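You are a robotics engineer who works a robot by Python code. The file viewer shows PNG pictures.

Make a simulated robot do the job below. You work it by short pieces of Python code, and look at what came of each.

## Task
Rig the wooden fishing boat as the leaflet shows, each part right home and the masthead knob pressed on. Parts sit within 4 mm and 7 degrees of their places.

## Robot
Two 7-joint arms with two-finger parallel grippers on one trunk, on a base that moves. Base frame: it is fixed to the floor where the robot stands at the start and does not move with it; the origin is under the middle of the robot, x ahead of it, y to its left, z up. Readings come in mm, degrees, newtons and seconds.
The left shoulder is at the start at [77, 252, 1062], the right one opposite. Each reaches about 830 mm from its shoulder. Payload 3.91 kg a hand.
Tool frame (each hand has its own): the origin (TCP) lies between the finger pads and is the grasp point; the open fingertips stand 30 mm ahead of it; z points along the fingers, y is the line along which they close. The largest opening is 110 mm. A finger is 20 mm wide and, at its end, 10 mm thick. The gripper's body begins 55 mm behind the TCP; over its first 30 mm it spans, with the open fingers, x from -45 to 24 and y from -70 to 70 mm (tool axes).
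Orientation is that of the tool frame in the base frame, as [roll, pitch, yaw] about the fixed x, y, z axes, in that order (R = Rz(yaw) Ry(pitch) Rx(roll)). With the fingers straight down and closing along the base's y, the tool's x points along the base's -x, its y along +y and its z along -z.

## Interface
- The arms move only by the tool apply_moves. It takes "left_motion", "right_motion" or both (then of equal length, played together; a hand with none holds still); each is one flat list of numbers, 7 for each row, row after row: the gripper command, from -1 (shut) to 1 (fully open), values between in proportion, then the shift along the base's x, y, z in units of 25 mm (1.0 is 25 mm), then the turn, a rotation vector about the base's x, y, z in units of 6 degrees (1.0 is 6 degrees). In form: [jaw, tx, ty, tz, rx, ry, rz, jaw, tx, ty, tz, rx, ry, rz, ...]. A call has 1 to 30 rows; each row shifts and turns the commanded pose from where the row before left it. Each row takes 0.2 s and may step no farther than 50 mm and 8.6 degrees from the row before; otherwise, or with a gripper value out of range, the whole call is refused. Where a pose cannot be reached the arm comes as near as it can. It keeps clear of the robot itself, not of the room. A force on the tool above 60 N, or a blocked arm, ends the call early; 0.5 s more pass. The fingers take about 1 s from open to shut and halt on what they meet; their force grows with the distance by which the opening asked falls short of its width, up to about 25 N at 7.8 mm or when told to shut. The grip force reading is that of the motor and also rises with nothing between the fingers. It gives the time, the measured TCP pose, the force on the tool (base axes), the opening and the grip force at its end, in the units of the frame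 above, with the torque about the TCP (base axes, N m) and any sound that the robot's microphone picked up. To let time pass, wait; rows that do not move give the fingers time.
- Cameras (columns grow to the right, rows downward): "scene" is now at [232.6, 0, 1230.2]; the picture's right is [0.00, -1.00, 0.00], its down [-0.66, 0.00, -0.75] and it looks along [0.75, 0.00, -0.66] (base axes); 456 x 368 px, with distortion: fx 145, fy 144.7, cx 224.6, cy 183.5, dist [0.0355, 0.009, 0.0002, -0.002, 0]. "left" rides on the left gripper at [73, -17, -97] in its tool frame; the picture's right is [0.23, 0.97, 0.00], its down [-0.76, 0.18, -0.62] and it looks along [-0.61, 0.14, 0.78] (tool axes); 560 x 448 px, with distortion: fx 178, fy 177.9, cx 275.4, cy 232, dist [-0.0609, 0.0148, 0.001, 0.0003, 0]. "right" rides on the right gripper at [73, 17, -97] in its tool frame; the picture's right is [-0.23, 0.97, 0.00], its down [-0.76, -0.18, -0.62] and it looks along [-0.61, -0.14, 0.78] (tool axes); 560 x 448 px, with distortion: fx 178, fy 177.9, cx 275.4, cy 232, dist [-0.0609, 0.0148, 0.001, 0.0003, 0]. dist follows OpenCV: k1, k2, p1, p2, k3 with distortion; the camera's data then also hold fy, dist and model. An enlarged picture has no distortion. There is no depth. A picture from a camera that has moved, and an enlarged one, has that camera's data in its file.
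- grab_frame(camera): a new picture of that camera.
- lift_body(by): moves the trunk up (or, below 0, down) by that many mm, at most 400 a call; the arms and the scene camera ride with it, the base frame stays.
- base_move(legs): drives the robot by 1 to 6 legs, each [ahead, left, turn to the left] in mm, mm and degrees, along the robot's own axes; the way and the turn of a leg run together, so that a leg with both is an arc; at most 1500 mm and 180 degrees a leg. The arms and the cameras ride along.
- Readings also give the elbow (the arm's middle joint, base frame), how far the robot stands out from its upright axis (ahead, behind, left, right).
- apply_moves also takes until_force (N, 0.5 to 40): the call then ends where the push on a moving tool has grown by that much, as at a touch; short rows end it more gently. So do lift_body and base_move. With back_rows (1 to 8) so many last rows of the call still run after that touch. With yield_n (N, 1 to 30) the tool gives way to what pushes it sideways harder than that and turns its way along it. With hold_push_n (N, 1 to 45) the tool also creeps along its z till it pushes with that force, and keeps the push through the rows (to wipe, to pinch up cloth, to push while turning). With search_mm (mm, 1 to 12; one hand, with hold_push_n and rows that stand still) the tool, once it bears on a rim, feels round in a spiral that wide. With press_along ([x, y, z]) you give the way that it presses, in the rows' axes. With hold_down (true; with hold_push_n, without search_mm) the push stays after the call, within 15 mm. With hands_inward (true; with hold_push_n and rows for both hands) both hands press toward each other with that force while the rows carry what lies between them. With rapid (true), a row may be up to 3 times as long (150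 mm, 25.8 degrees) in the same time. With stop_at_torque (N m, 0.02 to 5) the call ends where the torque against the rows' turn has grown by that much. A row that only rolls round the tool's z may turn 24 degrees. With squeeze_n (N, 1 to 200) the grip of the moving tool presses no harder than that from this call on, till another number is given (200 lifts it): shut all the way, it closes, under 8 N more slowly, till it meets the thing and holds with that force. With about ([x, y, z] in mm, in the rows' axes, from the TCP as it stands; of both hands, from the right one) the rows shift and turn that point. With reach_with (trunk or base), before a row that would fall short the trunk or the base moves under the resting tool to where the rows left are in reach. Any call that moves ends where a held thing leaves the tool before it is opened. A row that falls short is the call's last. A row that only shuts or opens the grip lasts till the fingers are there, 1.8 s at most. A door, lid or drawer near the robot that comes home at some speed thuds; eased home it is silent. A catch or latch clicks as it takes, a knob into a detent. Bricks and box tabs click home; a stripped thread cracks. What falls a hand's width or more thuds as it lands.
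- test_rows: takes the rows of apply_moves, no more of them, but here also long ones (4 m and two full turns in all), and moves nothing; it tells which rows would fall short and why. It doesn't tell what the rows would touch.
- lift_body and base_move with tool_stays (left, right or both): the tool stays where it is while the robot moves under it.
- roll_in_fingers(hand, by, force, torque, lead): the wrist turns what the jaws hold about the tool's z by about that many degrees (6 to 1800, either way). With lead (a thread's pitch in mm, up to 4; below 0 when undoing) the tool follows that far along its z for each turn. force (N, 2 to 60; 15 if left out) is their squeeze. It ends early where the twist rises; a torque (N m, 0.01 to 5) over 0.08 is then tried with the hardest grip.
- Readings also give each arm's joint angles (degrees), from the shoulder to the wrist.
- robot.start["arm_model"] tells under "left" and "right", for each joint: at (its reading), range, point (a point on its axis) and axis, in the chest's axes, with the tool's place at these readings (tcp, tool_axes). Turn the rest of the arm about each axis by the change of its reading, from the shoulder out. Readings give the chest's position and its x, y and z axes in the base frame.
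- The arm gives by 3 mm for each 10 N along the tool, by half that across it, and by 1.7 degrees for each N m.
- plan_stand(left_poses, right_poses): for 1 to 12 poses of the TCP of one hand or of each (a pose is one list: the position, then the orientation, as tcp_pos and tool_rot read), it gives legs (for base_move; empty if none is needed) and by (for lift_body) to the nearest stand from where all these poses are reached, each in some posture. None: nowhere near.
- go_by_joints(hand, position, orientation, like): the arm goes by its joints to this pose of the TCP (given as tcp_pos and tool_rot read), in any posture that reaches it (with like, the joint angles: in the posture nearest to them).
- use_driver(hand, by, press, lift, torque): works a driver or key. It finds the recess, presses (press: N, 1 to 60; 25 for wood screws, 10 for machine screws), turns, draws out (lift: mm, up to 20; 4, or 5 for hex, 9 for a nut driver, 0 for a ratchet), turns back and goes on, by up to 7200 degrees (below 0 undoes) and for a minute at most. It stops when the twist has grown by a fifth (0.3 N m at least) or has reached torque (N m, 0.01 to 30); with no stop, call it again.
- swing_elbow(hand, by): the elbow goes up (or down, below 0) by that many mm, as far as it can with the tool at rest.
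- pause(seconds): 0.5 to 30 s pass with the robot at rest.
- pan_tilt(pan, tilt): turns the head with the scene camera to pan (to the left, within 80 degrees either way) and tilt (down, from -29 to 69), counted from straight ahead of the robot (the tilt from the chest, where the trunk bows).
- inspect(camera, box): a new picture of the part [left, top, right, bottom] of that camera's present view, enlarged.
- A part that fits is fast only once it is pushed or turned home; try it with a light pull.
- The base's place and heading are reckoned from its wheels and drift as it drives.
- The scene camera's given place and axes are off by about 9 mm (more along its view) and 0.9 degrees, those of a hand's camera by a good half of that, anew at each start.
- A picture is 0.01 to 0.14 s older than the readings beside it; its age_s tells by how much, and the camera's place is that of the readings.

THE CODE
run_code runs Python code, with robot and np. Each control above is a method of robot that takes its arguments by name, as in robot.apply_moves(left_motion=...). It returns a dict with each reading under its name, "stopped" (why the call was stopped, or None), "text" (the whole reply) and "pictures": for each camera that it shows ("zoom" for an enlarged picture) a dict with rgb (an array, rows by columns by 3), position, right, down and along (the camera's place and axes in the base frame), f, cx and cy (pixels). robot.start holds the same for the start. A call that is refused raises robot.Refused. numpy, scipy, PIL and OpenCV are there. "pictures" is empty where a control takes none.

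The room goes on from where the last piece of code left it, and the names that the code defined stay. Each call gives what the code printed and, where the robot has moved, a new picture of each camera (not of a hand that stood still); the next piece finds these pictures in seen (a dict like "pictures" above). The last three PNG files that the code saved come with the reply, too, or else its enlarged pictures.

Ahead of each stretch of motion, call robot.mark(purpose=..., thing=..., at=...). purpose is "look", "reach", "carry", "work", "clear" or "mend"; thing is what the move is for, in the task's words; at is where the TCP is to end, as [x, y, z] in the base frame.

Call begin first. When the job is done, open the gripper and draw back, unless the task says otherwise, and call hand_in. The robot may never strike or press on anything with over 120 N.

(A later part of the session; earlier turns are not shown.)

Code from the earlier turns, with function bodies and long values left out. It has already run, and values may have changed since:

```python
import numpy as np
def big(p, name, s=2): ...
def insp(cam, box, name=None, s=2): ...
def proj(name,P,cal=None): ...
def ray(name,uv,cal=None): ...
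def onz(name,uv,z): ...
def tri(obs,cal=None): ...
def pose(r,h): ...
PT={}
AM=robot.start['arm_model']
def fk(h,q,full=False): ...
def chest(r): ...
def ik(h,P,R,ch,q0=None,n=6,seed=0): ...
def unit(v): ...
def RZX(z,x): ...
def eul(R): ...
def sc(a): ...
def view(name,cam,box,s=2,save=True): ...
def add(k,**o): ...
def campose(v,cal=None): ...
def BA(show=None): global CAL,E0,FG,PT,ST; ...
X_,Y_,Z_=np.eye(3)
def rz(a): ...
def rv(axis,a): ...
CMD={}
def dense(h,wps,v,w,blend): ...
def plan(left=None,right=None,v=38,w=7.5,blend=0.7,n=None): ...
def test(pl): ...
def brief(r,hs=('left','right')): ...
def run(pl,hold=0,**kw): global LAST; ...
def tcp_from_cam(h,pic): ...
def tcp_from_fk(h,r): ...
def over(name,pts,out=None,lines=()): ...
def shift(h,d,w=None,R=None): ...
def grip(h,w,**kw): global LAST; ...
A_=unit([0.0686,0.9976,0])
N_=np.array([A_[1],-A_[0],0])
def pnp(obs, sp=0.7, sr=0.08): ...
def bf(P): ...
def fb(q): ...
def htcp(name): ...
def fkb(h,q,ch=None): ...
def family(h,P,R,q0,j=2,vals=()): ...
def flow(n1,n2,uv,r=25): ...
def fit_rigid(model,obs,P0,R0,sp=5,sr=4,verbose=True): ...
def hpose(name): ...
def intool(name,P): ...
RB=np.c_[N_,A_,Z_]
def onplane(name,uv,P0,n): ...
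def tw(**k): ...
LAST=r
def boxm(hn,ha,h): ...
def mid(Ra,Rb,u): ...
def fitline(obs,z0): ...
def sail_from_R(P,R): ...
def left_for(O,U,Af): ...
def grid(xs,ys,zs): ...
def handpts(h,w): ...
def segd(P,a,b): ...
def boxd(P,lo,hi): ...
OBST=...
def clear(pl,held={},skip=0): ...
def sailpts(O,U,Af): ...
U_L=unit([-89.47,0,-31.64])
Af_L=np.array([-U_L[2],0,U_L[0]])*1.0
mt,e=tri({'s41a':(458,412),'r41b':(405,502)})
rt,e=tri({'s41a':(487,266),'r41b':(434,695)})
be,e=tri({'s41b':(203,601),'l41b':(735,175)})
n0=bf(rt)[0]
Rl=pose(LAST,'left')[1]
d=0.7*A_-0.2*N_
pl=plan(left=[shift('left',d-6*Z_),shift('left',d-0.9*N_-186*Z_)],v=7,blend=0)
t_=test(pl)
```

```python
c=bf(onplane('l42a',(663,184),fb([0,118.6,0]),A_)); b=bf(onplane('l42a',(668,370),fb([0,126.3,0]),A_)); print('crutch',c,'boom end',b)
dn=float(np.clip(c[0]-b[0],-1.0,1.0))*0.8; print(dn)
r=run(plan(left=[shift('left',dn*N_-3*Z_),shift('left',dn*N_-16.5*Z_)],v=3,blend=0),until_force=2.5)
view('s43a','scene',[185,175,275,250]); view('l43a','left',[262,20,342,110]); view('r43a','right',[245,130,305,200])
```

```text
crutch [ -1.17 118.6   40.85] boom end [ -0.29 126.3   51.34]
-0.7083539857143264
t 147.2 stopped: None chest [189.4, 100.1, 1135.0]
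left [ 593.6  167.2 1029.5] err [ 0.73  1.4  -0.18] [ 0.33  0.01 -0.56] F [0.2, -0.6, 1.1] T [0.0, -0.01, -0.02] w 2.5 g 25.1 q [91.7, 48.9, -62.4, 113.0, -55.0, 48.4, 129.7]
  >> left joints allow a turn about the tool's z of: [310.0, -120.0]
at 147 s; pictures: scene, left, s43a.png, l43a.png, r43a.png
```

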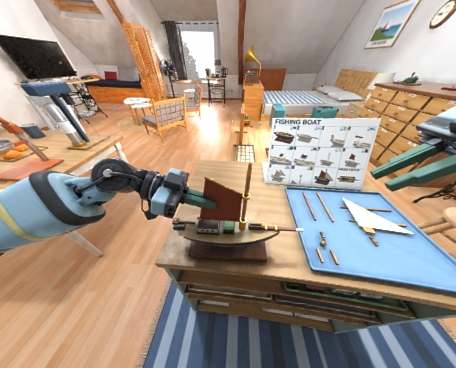

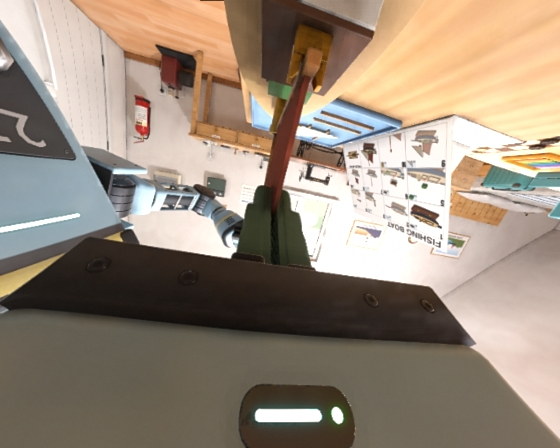

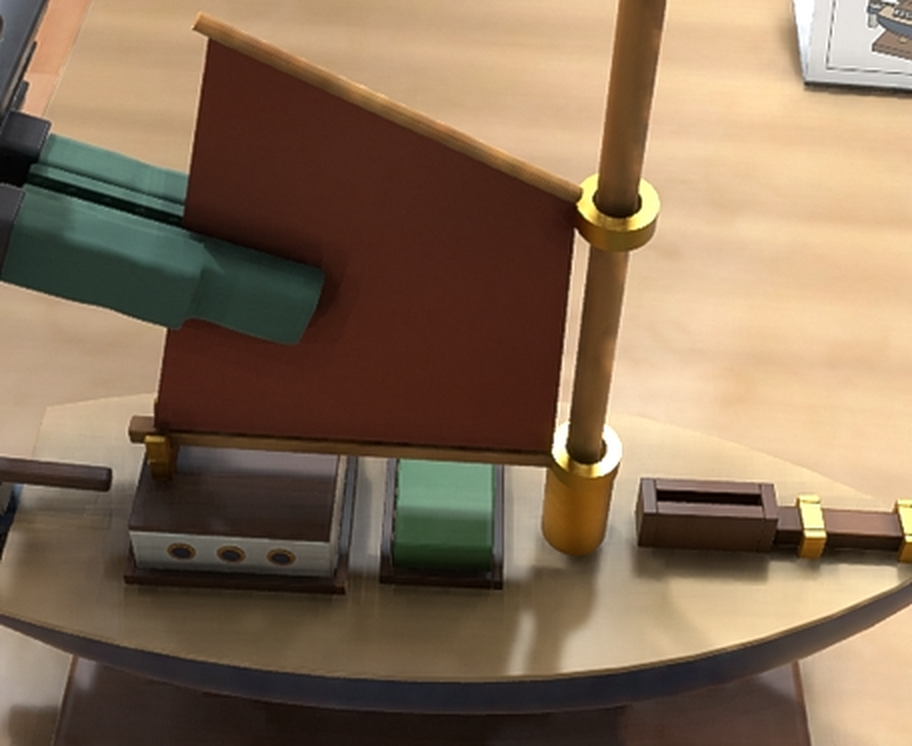

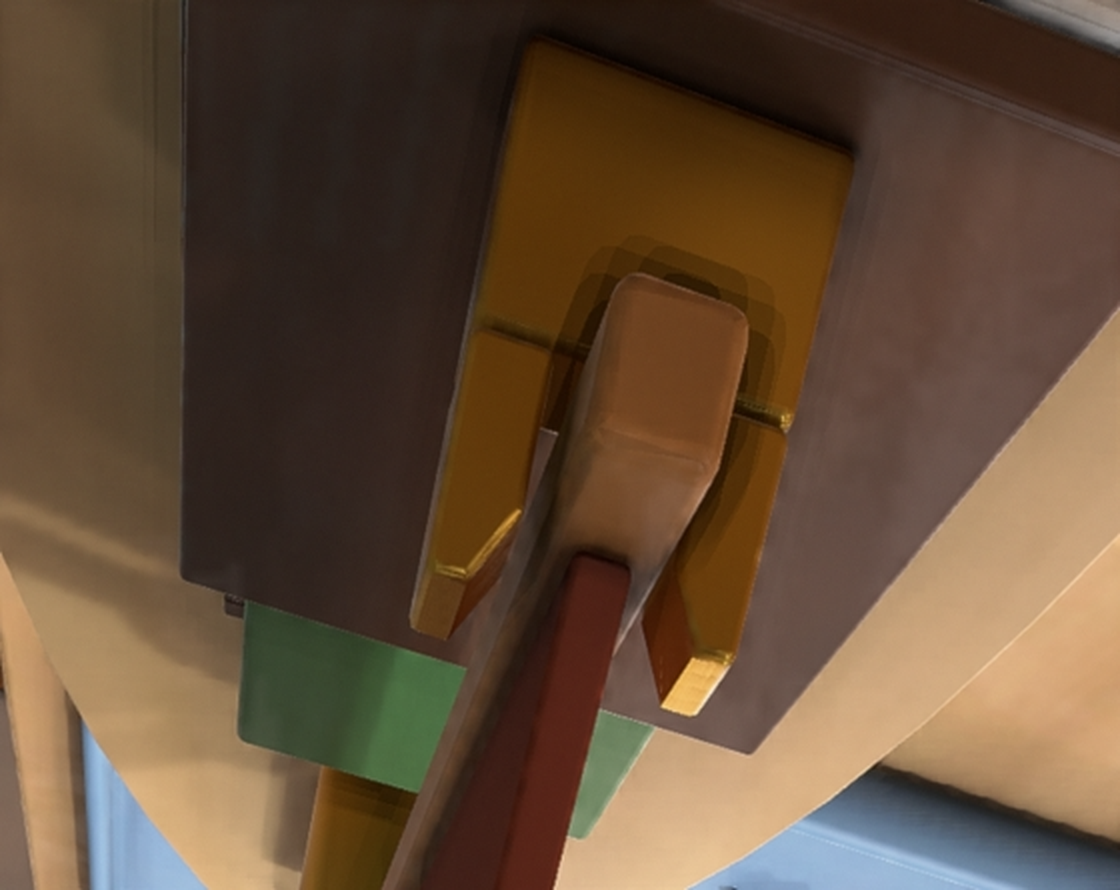

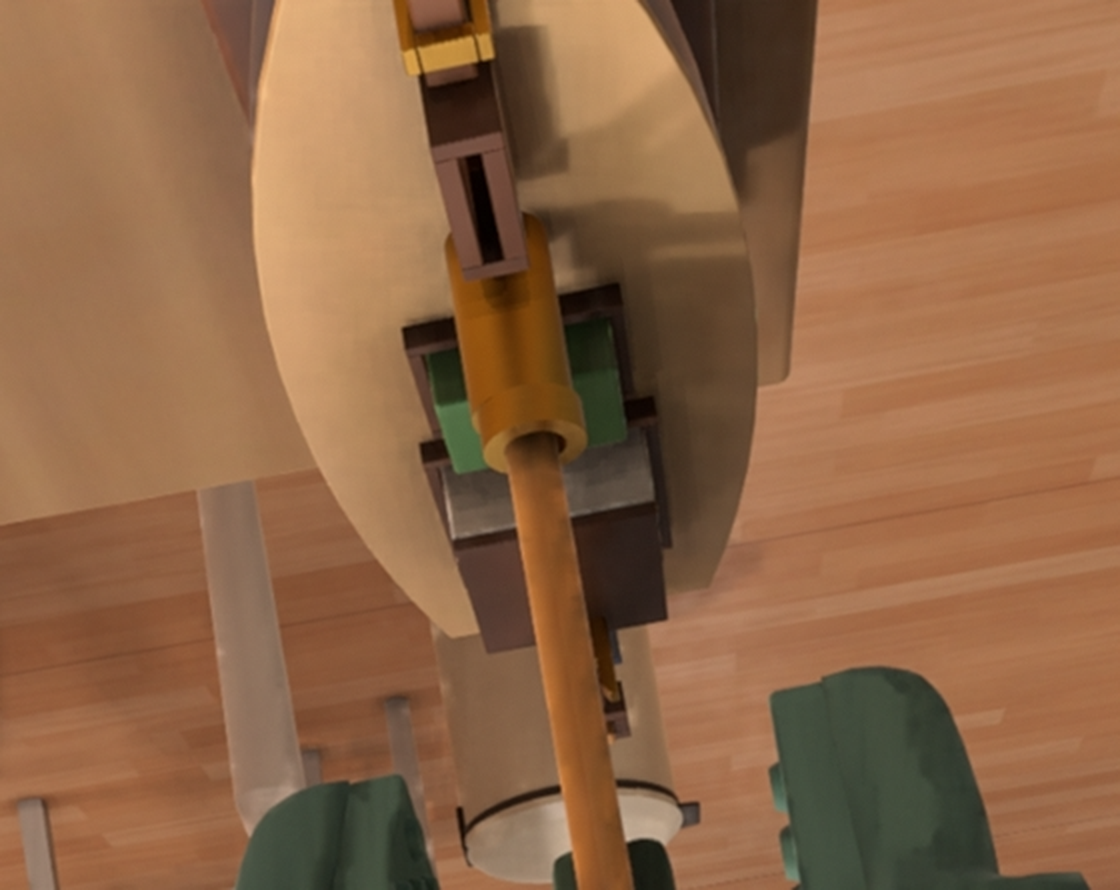

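```python
import inspect as _i
print(CMD)
print(LAST['text'][:1500])
view('sc_a','scene',[175,135,300,250])
view('R_a','right',[0,0,560,448])
view('L_a','left',[0,0,560,448])
```

```text
{'left': [array([ 592.87,  165.8 , 1029.68]), array([[ 0.02,  1.  , -0.06],
       [ 0.33, -0.07, -0.94],
       [-0.94,  0.  , -0.33]]), np.float64(0.0)], 'right': [array([ 563., -188., 1137.]), array([[ 0.  , -1.  ,  0.  ],
       [-0.71, -0.  ,  0.71],
       [-0.71, -0.  , -0.71]]), 22]}
time: 147.2
left_tcp_pos: [593.6, 167.2, 1029.5]
left_tool_rot: [-179.9, 70.2, 85.6]
left_ft_force: [0.2, -0.6, 1.1]
left_ft_torque: [0.0, -0.01, -0.02]
left_gripper_width: 2.5
left_grasp_force: 25.1
left_joint angles: [91.7, 48.9, -62.4, 113.0, -55.0, 48.4, 129.7]
left_elbow: [427.2, 587.2, 1033.1]
right_tcp_pos: [563.9, -187.6, 1136.1]
right_tool_rot: [-179.8, 44.8, -89.9]
right_ft_force: [0.6, 0.4, 0.5]
right_ft_torque: [0.0, 0.0, -0.03]
right_gripper_width: 21.9
right_grasp_force: 0.1
right_joint angles: [131.2, 75.4, -79.5, 109.0, 136.3, -82.2, -49.7]
right_elbow: [315.1, -467.0, 1155.9]
left joints allow a turn about the tool's z of: [310.0, -120.0]
trunk travel left (down, up): [-387.0, 127.0]
robot x, y, heading: [137.8, 96.7, 0.1]
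stands out: [526.0, 295.0, 561.0, 635.0]
chest position: [189.4, 100.1, 1135.0]
chest axes: [[0.8845, 0.0026, -0.4664], [-0.0029, 1.0, 0.0], [0.4664, 0.0013, 0.8846]]
head pan, tilt: [0.0, 41.0]
at 147 s; pictures: sc_a.png, R_a.png, L_a.png
```

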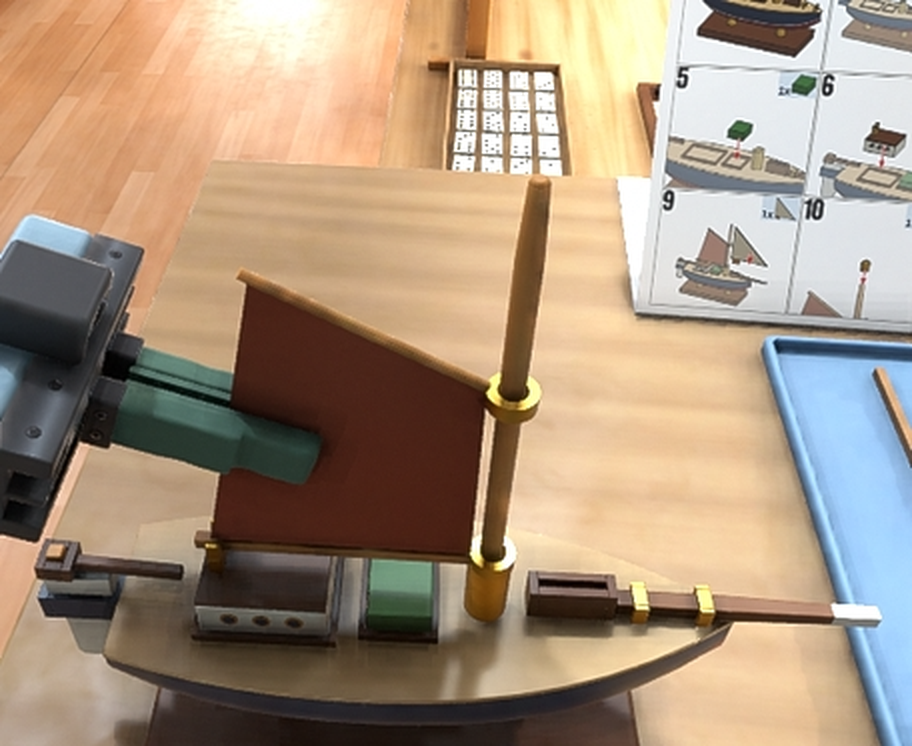

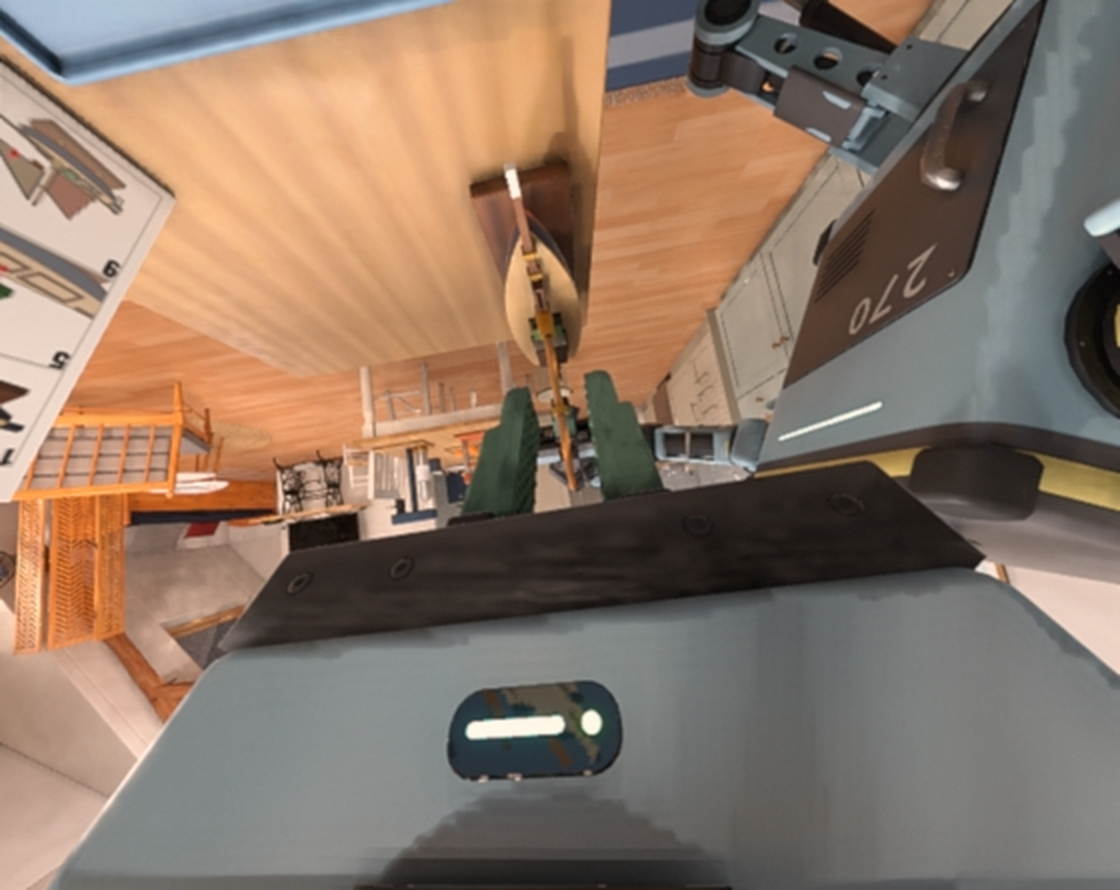

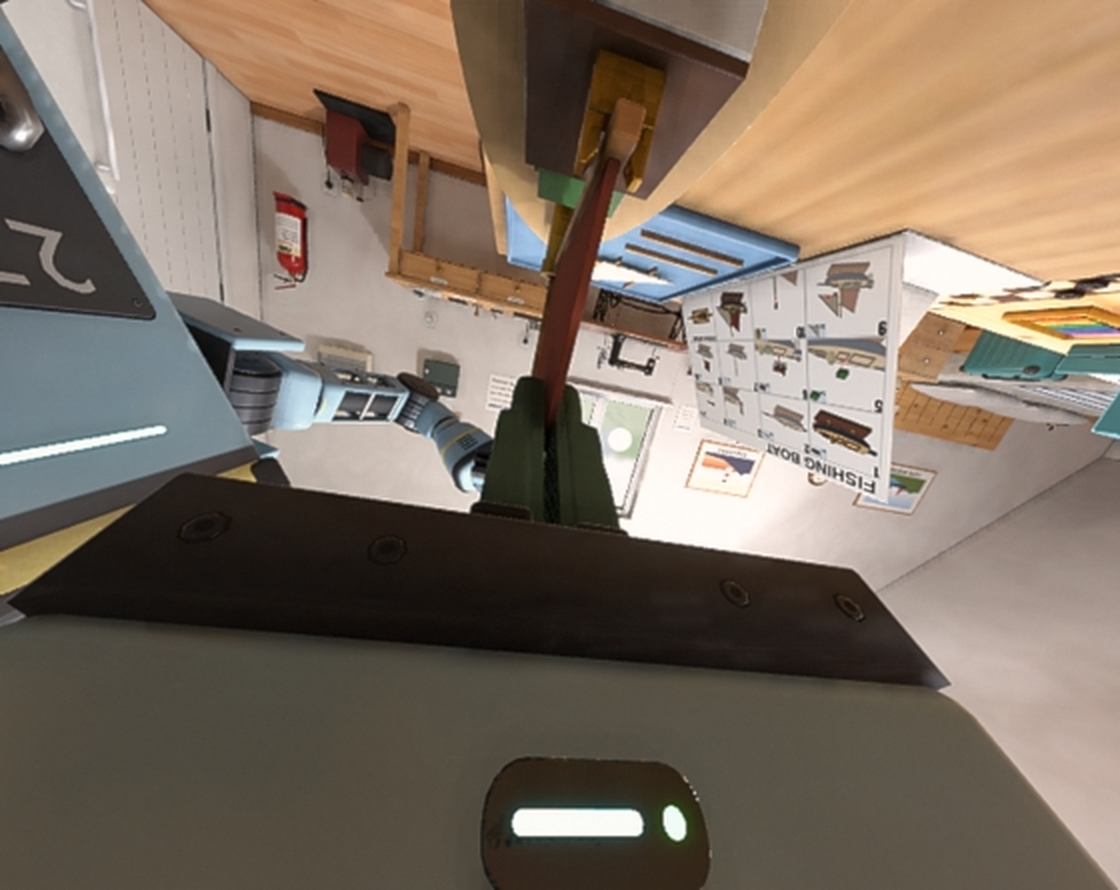

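```python
view('lf9','scene',[262,155,322,190])
view('jb','scene',[330,185,425,250])
view('cr','left',[270,10,350,110])
print({k:np.round(v,1) for k,v in PT.items() if k.startswith(('j','knob','slot'))})
```

```text
{'jib_tip': array([ 620.8, -503.9,  833.8]), 'jib_tack': array([ 648.5, -357.6,  834. ]), 'slot_FS': array([592.5,  47.5, 937. ]), 'slot_FB': array([589.6,  10.2, 937.3]), 'slot_NS': array([581.1,  48.2, 937. ]), 'slot_NB': array([578.5,  11. , 937. ]), 'js_FS': array([588.4,  44. , 937.1]), 'js_FB': array([586.4,  14.3, 937.1]), 'js_NB': array([582.7,  14.5, 937.1]), 'js_NS': array([584.7,  44.1, 937. ]), 'jib_head': array([ 785.7, -383.9,  833.9]), 'jt_rootA': array([ 646.2, -364.1,  834.6]), 'jt_rootB': array([ 641.1, -392.3,  834.5]), 'knob_ball': array([ 583.6, -200.5,  835.7])}
at 147 s; pictures: lf9.png, jb.png, cr.png
```

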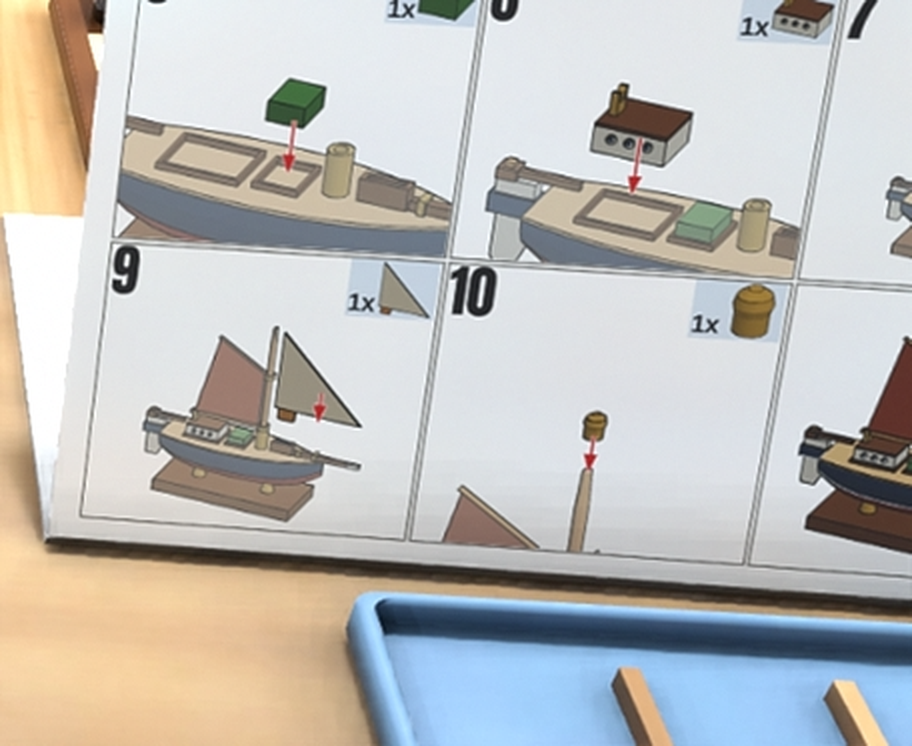

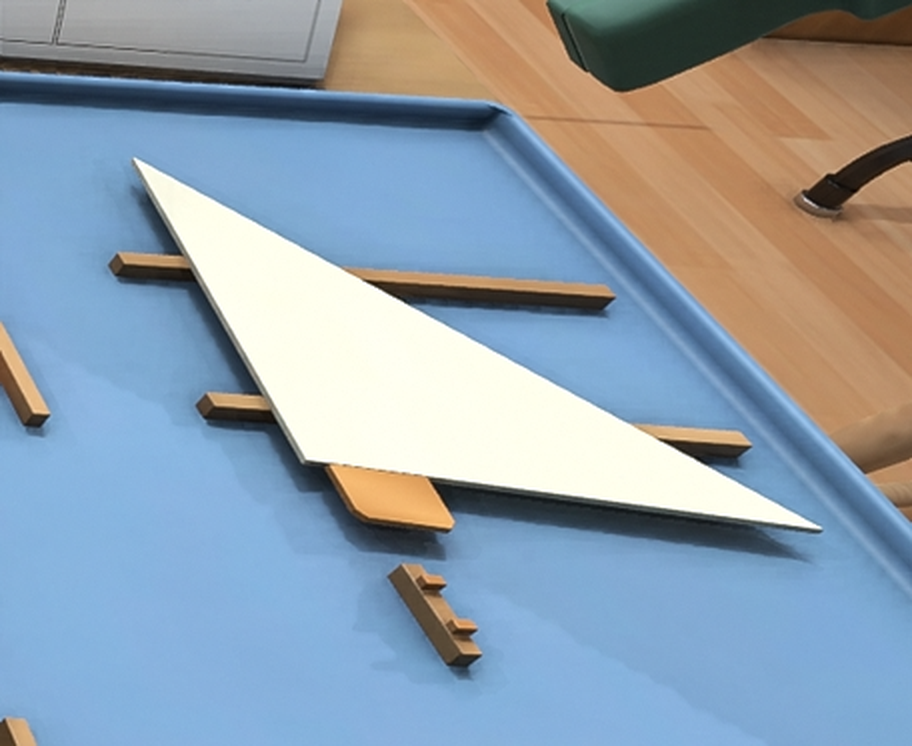

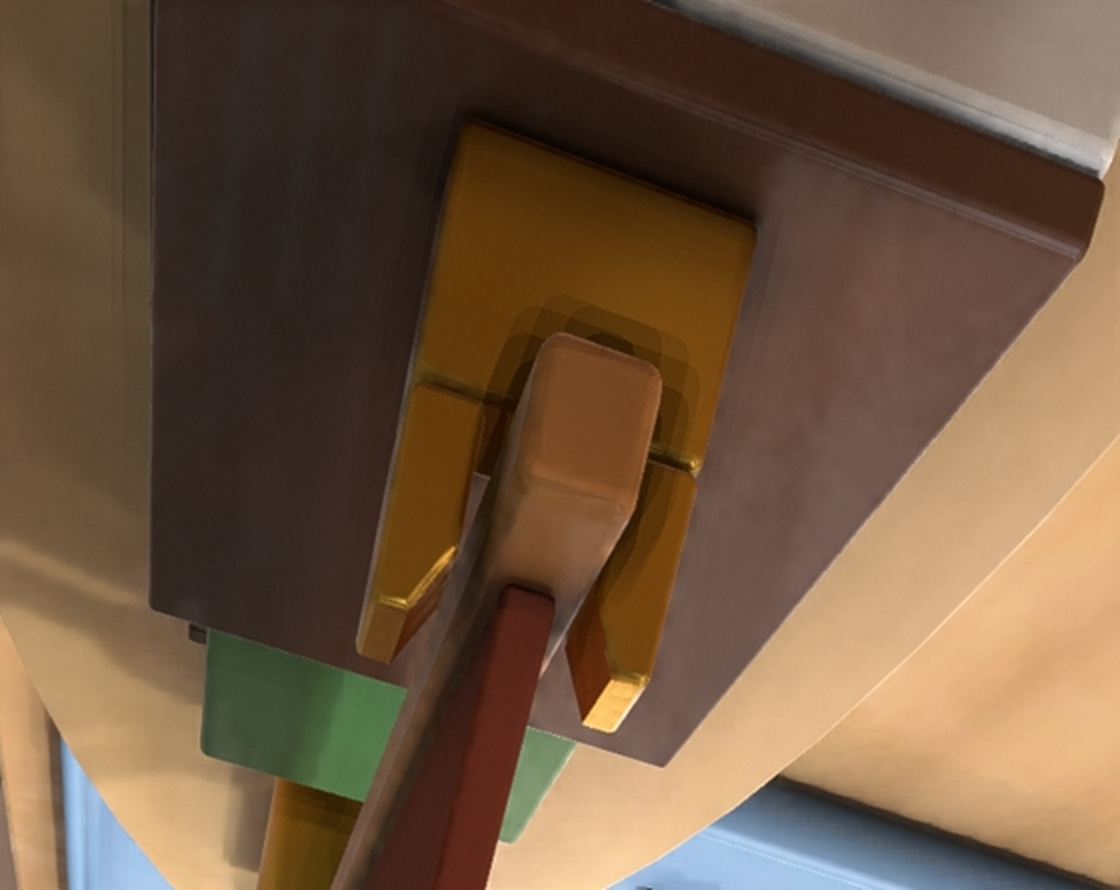

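```python
print(OBST.keys())
for k,uv in dict(tack=(302,461),tip=(822,527),head=(134,158),rootA=(328,466),rootB=(428,476),cA=(349,506),bA=(362,517),bB=(444,528),cB=(454,521)).items():
    print(k,onz('jb',uv,834.3))
```

```text
dict_keys(['mast', 'hull', 'deck', 'leaflet'])
tack [ 648.   -354.98  834.3 ]
tip [ 622.06 -503.3   834.3 ]
head [ 785.43 -382.56  834.3 ]
rootA [ 646.02 -362.21  834.3 ]
rootB [ 641.9  -392.22  834.3 ]
cA [ 631.27 -358.71  834.3 ]
bA [ 627.3  -360.08  834.3 ]
bB [ 623.12 -383.32  834.3 ]
cB [ 625.54 -388.36  834.3 ]
at 147 s; pictures: none, as the robot has not moved
```

```python
J0=np.array([648.3,-357.0,832.8]); JU=unit(np.array([620.9-648.4,-503.8+357.2,0])); JV=np.cross([0,0,1.],JU); RJ0=np.c_[JU,JV,[0,0,1.]]
print(JU,JV)
# grips in jib frame (u,v,n): mid-plane n=0
gR_P=np.array([21,-11.5,30-5.5]); gR_R=RZX([0,0,-1],[0,-1,0])
gL_P=np.array([68,76,0.]); gL_R=RZX([0,-1,0],[1,0,0])
ch=chest(LAST); qL=np.array(LAST['left_joint angles']); qR=np.array(LAST['right_joint angles'])
print(np.array(AM['left']['range']).T); print(np.array(AM['right']['range']).T)
e,qRp=ik('right',J0+RJ0@gR_P,RJ0@gR_R,ch,qR,n=1); print('pick',round(e,1),qRp.round())
RJF=np.c_[-A_,Z_,np.cross(-A_,Z_)]; JF=fb([0,-16,18.5])
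for dz in (0,30,80):
    e,qLf=ik('left',JF+RJF@gL_P+[0,0,dz],RJF@gL_R,ch,np.array([147,-8,-88,72,-66,95,-9.]),n=1); print('place',(JF+RJF@gL_P+[0,0,dz]).round(),round(e,1),qLf.round())
for P in ([520,-90,1080],[560,-100,1080],[500,-60,1100],[600,-120,1060],[660,-80,1080]):
  for yaw,tilt in ((90,45),(90,60),(70,45),(70,60),(50,60),(50,75),(30,75)):
    RJ=rz(yaw)@np.c_[[0,-1,0],[np.cos(np.radians(tilt)),0,np.sin(np.radians(tilt))],[-np.sin(np.radians(tilt)),0,np.cos(np.radians(tilt))]]
    O=np.array(P)-RJ@gL_P+[0,0,40]
    e1,q1=ik('right',O+RJ@gR_P,RJ@gR_R,ch,qRp,n=1); e2,q2=ik('left',O+RJ@gL_P,RJ@gL_R,ch,(qL+qLf)/2,n=1)
    print(P,yaw,tilt,'R',round(e1),q1.round(),'L',round(e2),q2.round())
```

```text
[-0.18 -0.98  0.  ] [ 0.98 -0.18  0.  ]
[[ -66.  -23. -147.    2. -164. -115. -172.]
 [ 170.  147.  147.  144.  164.  115.  172.]]
[[ -66.  -23. -147.    2. -164. -115. -172.]
 [ 170.  147.  147.  144.  164.  115.  172.]]
pick 0.0 [100.  71. -80.  92.  84. -83.  32.]
place [ 582.  -18. 1014.] 0.0 [133.  -7. -94.  79. -74.  87. -10.]
place [ 582.  -18. 1044.] 0.0 [136.  -7. -93.  77. -71.  89. -11.]
place [ 582.  -18. 1094.] 0.0 [142.  -7. -91.  73. -66.  93. -13.]
[520, -90, 1080] 90 45 R 0 [ 83.  91. -38. 132. 135. -72. -49.] L 0 [126.   3. -76. 100. -87.  59. 100.]
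[520, -90, 1080] 90 60 R 0 [ 30.  67.  17. 132. 129. -77. -45.] L 0 [134.  -3. -78.  90. -77.  70.  96.]
[520, -90, 1080] 70 45 R 8 [128.  97. -78. 144. 126. -62. -23.] L 0 [125.   2. -76.  90. -67.  62.  68.]
[520, -90, 1080] 70 60 R 14 [ 151.  103. -113.  144.  129.  -51.  -39.] L 0 [133.  -4. -79.  83. -65.  73.  69.]
[520, -90, 1080] 50 60 R 68 [ 170.  100. -129.  144.  120.  -51.  -17.] L 0 [134.  -8. -82.  73. -54.  79.  43.]
[520, -90, 1080] 50 75 R 66 [ 169.  110. -147.  144.  127.  -31.  -49.] L 0 [141. -13. -85.  69. -58.  87.  45.]
[520, -90, 1080] 30 75 R 115 [ 156.   97. -147.  144.  164.   -7.  -88.] L 0 [142. -16. -86.  63. -54.  92.  22.]
[560, -100, 1080] 90 45 R 0 [ 74.  80. -26. 124. 129. -80. -46.] L 0 [126.   1. -77.  91. -83.  58.  91.]
[560, -100, 1080] 90 60 R 0 [ 43.  80.  -5. 124. 137. -69. -58.] L 0 [133.  -5. -80.  81. -75.  71.  88.]
[560, -100, 1080] 70 45 R 0 [ 93.  94. -47. 139. 124. -60. -26.] L 0 [126.  -1. -77.  79. -63.  64.  59.]
[560, -100, 1080] 70 60 R 0 [100.  99. -68. 140. 133. -41. -45.] L 0 [133.  -7. -81.  72. -63.  75.  61.]
[560, -100, 1080] 50 60 R 41 [ 170.   97. -131.  144.  110.  -44.  -11.] L 0 [135. -12. -84.  60. -52.  83.  35.]
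[560, -100, 1080] 50 75 R 41 [ 169.  103. -147.  144.  117.  -23.  -37.] L 0 [140. -18. -87.  56. -58.  90.  37.]
[560, -100, 1080] 30 75 R 89 [ 160.   90. -147.  144.   33.   -5.   51.] L 0 [141. -22. -89.  48. -54.  96.  13.]
[500, -60, 1100] 90 45 R 0 [ 62.  80.  -7. 137. 131. -77. -33.] L 0 [127.   8. -72. 107. -86.  61. 104.]
[500, -60, 1100] 90 60 R 0 [ 37.  66.  14. 138. 128. -75. -36.] L 0 [135.   2. -76.  97. -76.  72. 100.]
[500, -60, 1100] 70 45 R 23 [-41.  90.  98. 144. 129. -65. -16.] L 0 [126.   6. -73.  97. -67.  64.  73.]
[500, -60, 1100] 70 60 R 35 [ 170.   98. -126.  144.  132.  -53.  -32.] L 0 [134.   1. -76.  91. -65.  74.  74.]
[500, -60, 1100] 50 60 R 86 [  65.   25.   15.  144.  103. -115.   18.] L 0 [135.  -2. -79.  82. -54.  80.  48.]
[500, -60, 1100] 50 75 R 90 [ 67.  96. -49. 144. 164. -22. -78.] L 0 [142.  -8. -82.  78. -57.  87.  50.]
[500, -60, 1100] 30 75 R 138 [ 42.  36.   8. 144.  88. -76.  -0.] L 0 [144. -10. -84.  73. -53.  91.  27.]
[600, -120, 1060] 90 45 R 0 [ 83.  78. -39. 115. 127. -81. -53.] L 0 [124.  -3. -79.  80. -80.  57.  82.]
[600, -120, 1060] 90 60 R 0 [ 55.  74. -16. 114. 133. -75. -60.] L 0 [132. -10. -82.  69. -74.  70.  80.]
[600, -120, 1060] 70 45 R 0 [ 43.  87.  -0. 131. 119. -63. -30.] L 0 [125.  -7. -80.  66. -59.  65.  50.]
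[600, -120, 1060] 70 60 R 0 [ 96.  94. -68. 132. 134. -42. -52.] L 0 [132. -13. -83.  58. -62.  76.  52.]
[600, -120, 1060] 50 60 R 12 [ 141.   96. -111.  144.   98.  -34.   -7.] L 0 [133. -21. -86.  41. -52.  87.  24.]
[600, -120, 1060] 50 75 R 8 [ 130.   96. -116.  144.   96.   -8.  -17.] L 7 [138. -23. -90.  43. -58.  89.  28.]
[600, -120, 1060] 30 75 R 55 [ 155.   86. -147.  144.  -17.  -16.   99.] L 19 [138. -23. -90.  42. -57.  92.   8.]
[660, -80, 1080] 90 45 R 0 [101.  65. -53. 105. 123. -82. -48.] L 0 [125.   0. -77.  70. -73.  62.  69.]
[660, -80, 1080] 90 60 R 0 [ 77.  61. -32. 106. 125. -78. -52.] L 0 [132.  -7. -82.  59. -70.  75.  68.]
[660, -80, 1080] 70 45 R 0 [ 94.  71. -46. 122. 111. -70. -21.] L 0 [127.  -6. -80.  53. -53.  74.  39.]
[660, -80, 1080] 70 60 R 0 [ 71.  72. -32. 124. 114. -54. -30.] L 0 [133. -13. -84.  44. -58.  83.  40.]
[660, -80, 1080] 50 60 R 0 [ 78.  76. -40. 139.  79. -45.  14.] L 5 [135. -23. -90.  22. -48.  96.  12.]
[660, -80, 1080] 50 75 R 0 [ 72.  77. -49. 139.  59. -21.  24.] L 11 [138. -23. -90.  30. -59.  95.  17.]
[660, -80, 1080] 30 75 R 20 [ 138.   67. -121.  144.    3.  -41.   94.] L 22 [138. -23. -90.  30. -59.  98.  -3.]
at 147 s; pictures: none, as the robot has not moved
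```

```python
def segd(P,a,b):
    d=b-a; t=np.clip(((P-a)@d)/(d@d),0,1); return np.linalg.norm(P-a-t[:,None]*d,axis=1)
SAILP=np.array([fb([0,a,z]) for a in np.linspace(8,96,12) for z in np.linspace(40,134+a*50/94,14)])
from scipy.spatial import cKDTree
_kt=cKDTree(SAILP); OBST['sail']=lambda P:_kt.query(P)[0]-2
tilt=45; RJH=rz(90)@np.c_[[0,-1,0],[np.cos(np.radians(tilt)),0,np.sin(np.radians(tilt))],[-np.sin(np.radians(tilt)),0,np.cos(np.radians(tilt))]]
PLH=np.array([590,-110,1100.]); JH=PLH-RJH@gL_P; RLH=RJH@gL_R; PRH=JH+RJH@gR_P; RRH=RJH@gR_R
print(JH,PRH,RLH,RRH)
zL=CMD['left'][1][:,2]
gR_P=np.array([21,-11.5,23.8]); PRp=J0+RJ0@gR_P; RRp=RJ0@gR_R; print(PRp)
CMD['left'][2]=0
sv=CMD['left'][2]; CMD['left'][2]=18
pl=plan(left=[shift('left',-zL*62+[0,0,8],18)],right=[(PRp+[0,0,38],RRp,40)]); test(pl); clear(pl)
CMD['left'][2]=sv
```

```text
[ 522.   -163.74 1046.26] [ 543.   -189.2  1055.45] [[ 1.   -0.   -0.  ]
 [-0.   -0.71 -0.71]
 [ 0.    0.71 -0.71]] [[-0.   -1.    0.  ]
 [-0.71  0.    0.71]
 [-0.71  0.   -0.71]]
[ 633.13 -375.52  856.6 ]
{'left': 17, 'right': 17} every row is in reach
left hand {'mast': (64, 0), 'hull': (46, 0), 'deck': (10, 0), 'leaflet': (269, 0), 'sail': (5, 0)}
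right hand {'mast': (221, 0), 'hull': (160, 8), 'deck': (231, 3), 'leaflet': (199, 17), 'sail': (241, 0)}
at 147 s; pictures: scene
```

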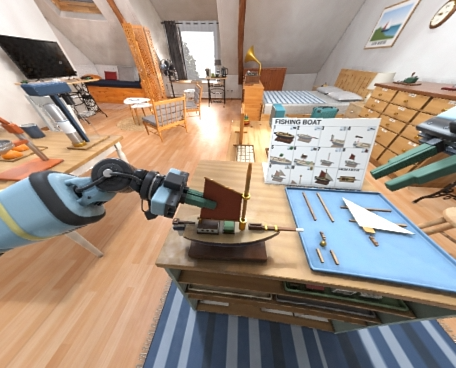

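```python
robot.mark(purpose='clear',thing='mainsail',at=(CMD['left'][0]-zL*62+[0,0,8]).tolist())
grip('left',18)
robot.mark(purpose='reach',thing='jib',at=(PRp+[0,0,38]).tolist())
pl=plan(left=[shift('left',-zL*62+[0,0,8],18)],right=[(PRp+[0,0,38],RRp,40)]); run(pl)
view('jp_s','scene',[325,185,425,255]); view('jp_r','right',[170,90,370,250]); view('bt_s','scene',[175,135,300,250])
```

```text
t 147.8 stopped: None chest [189.5, 100.1, 1134.9]
left [ 593.5  167.3 1029.5] err [ 0.63  1.5  -0.18] [ 0.32 -0.02 -0.57] F [0.4, 0.8, 1.1] T [-0.01, 0.02, 0.01] w 18.3 g 0.1 q [91.7, 48.9, -62.4, 113.0, -55.0, 48.4, 129.7]
  >> left joints allow a turn about the tool's z of: [310.0, -120.0]
t 151.8 stopped: None chest [188.1, 98.9, 1133.8]
left [ 599.2  224.6 1058.3] err [ 2.32  0.48 -0.05] [ 0.32 -0.02 -0.57] F [0.6, 0.9, 0.0] T [0.0, -0.05, 0.01] w 18.3 g 0.0 q [91.8, 55.6, -57.0, 111.5, -47.2, 55.9, 125.5]
right [ 634.7 -374.8  895. ] err [1.57 0.72 0.4 ] [0.05 0.29 0.22] F [-0.2, -0.9, -0.2] T [0.01, -0.01, 0.03] w 39.7 g 0.0 q [120.5, 71.8, -100.0, 93.5, 90.4, -82.7, 32.1]
  >> left joints allow a turn about the tool's z of: [310.0, -100.0]
  >> right joints allow a turn about the tool's z of: [140.0, -200.0]
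at 152 s; pictures: scene, right, left, jp_s.png, jp_r.png, bt_s.png
```

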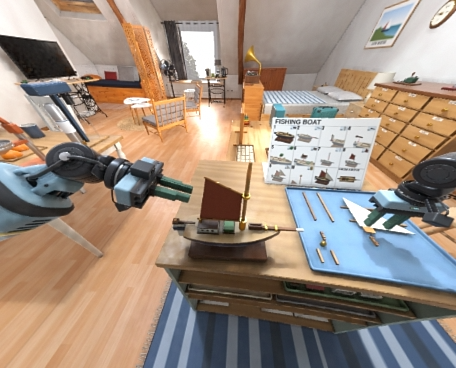

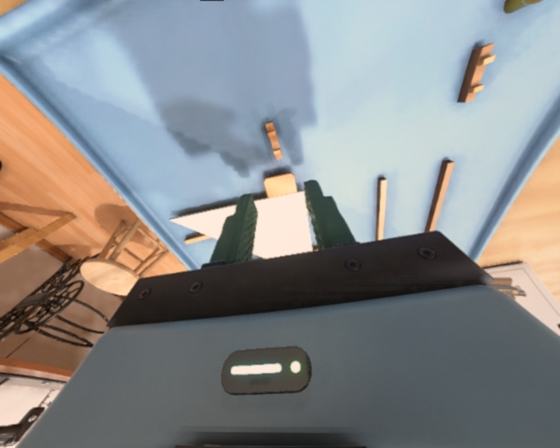

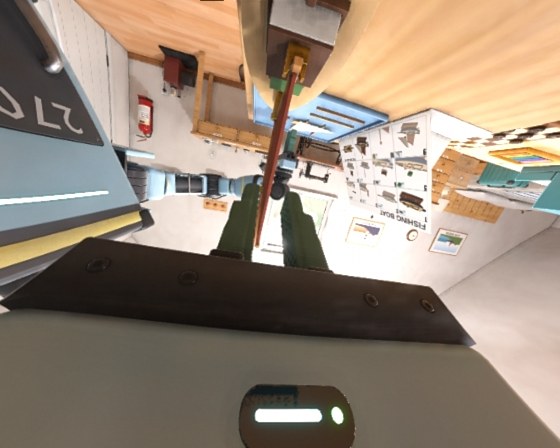

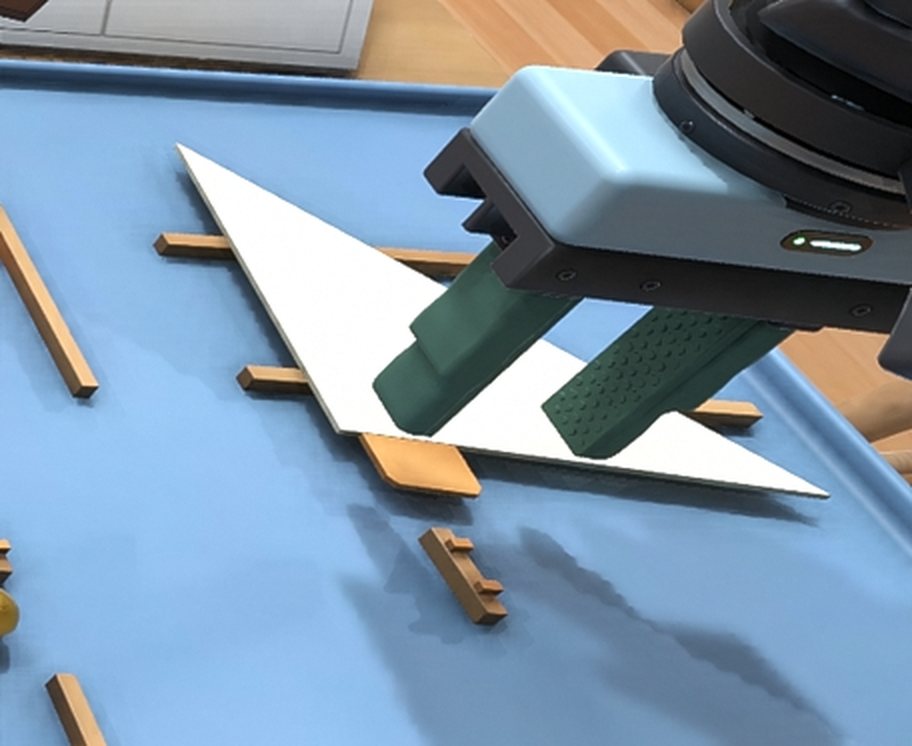

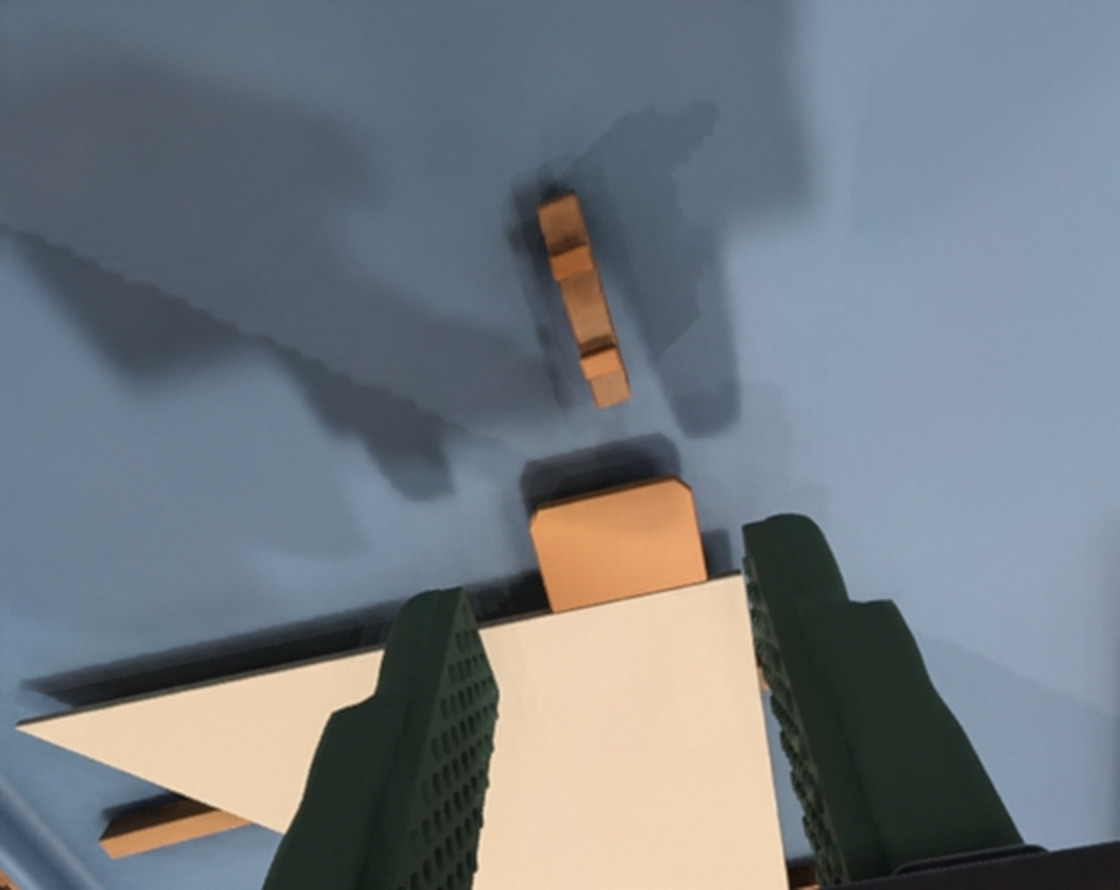

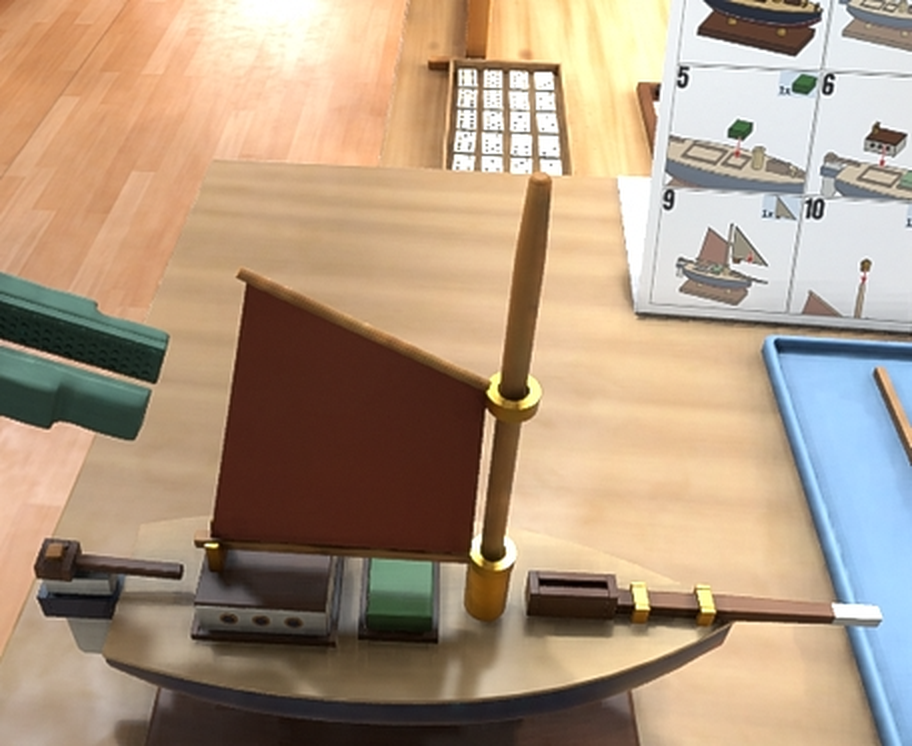

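```python
o={'tack':((339,430),(741,575)),'tip':((829,494),(17,727)),'rootA':((362,433),(707,581)),'rootB':((458,446),(552,613)),'cA':((385,475),(691,488)),'bA':((399,485),(673,479)),'bB':((474,495),(540,511)),'cB':((481,487),(531,529))}
for k,(a,b) in o.items():
    P,e=tri({'jp_s':a,'jp_r':b}); Pr=onz('jp_r',b,834.3); print(k,P,e,Pr,RJ0.T@(Pr-J0),intool('jp_r',Pr))
print(htcp('jp_r'))
```

```text
tack [ 649.06 -357.26  832.95] [0.02 0.02] [ 648.41 -357.21  834.3 ] [0.19 0.15 1.5 ] [-13.14  20.85  60.05]
tip [ 621.11 -501.73  835.19] [0.05 0.05] [ 621.37 -502.63  834.3 ] [148.09   0.38   1.5 ] [ -12.79 -127.05   60.05]
rootA [ 647.09 -363.26  834.1 ] [0.07 0.07] [ 647.07 -363.24  834.3 ] [ 6.36 -0.06  1.5 ] [-12.91  14.69  60.05]
rootB [ 641.05 -391.6   835.15] [0.18 0.18] [ 641.64 -391.8   834.3 ] [35.43 -0.13  1.5 ] [-12.72 -14.39  60.05]
cA [ 630.41 -359.99  833.7 ] [0.42 0.42] [ 629.74 -360.03  834.3 ] [  6.4  -17.69   1.5 ] [ 4.72 14.71 60.14]
bA [ 627.29 -362.37  833.45] [0.07 0.07] [ 627.06 -362.3   834.3 ] [  9.12 -19.9    1.5 ] [ 6.94 12.   60.16]
bB [ 623.65 -385.73  832.64] [0. 0.] [ 623.08 -385.37  834.3 ] [ 32.53 -19.56   1.5 ] [  6.69 -11.41  60.15]
cB [ 625.34 -388.13  834.65] [0.08 0.08] [ 625.39 -388.23  834.3 ] [ 34.91 -16.76   1.5 ] [  3.91 -13.81  60.14]
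[ 632.03 -375.41  894.42]
at 152 s; pictures: none, as the robot has not moved
```

```python
wp=shift('right',JV*0.9+[0,0,-37.6],38)
robot.mark(purpose='reach',thing='jib',at=wp[0].tolist())
pl=plan(right=[wp],v=12); r=run(pl,until_force=3)
if not r['stopped']: grip('right',0)
view('jg_s','scene',[325,185,425,255]); view('jg_r','right',[150,110,370,270])
```

```text
t 154.2 stopped: None chest [188.1, 98.9, 1133.8]
right [ 635.8 -375.1  857.7] err [1.79 0.59 0.7 ] [-0.04 -0.2   0.32] F [0.5, -0.7, 0.2] T [-0.01, 0.0, 0.01] w 37.9 g 0.0 q [116.0, 70.9, -100.7, 92.1, 88.8, -77.4, 31.9]
  >> right joints allow a turn about the tool's z of: [140.0, -200.0]
t 154.8 stopped: None chest [188.1, 98.9, 1133.8]
right [ 635.7 -375.   857.7] err [1.69 0.69 0.7 ] [-0.04 -0.2   0.32] F [-0.5, -0.9, 0.0] T [-0.01, -0.02, 0.01] w 28.0 g 24.7 q [116.0, 70.9, -100.7, 92.2, 88.8, -77.4, 31.9]
  >> right joints allow a turn about the tool's z of: [140.0, -200.0]
at 155 s; pictures: scene, right, jg_s.png, jg_r.png
```

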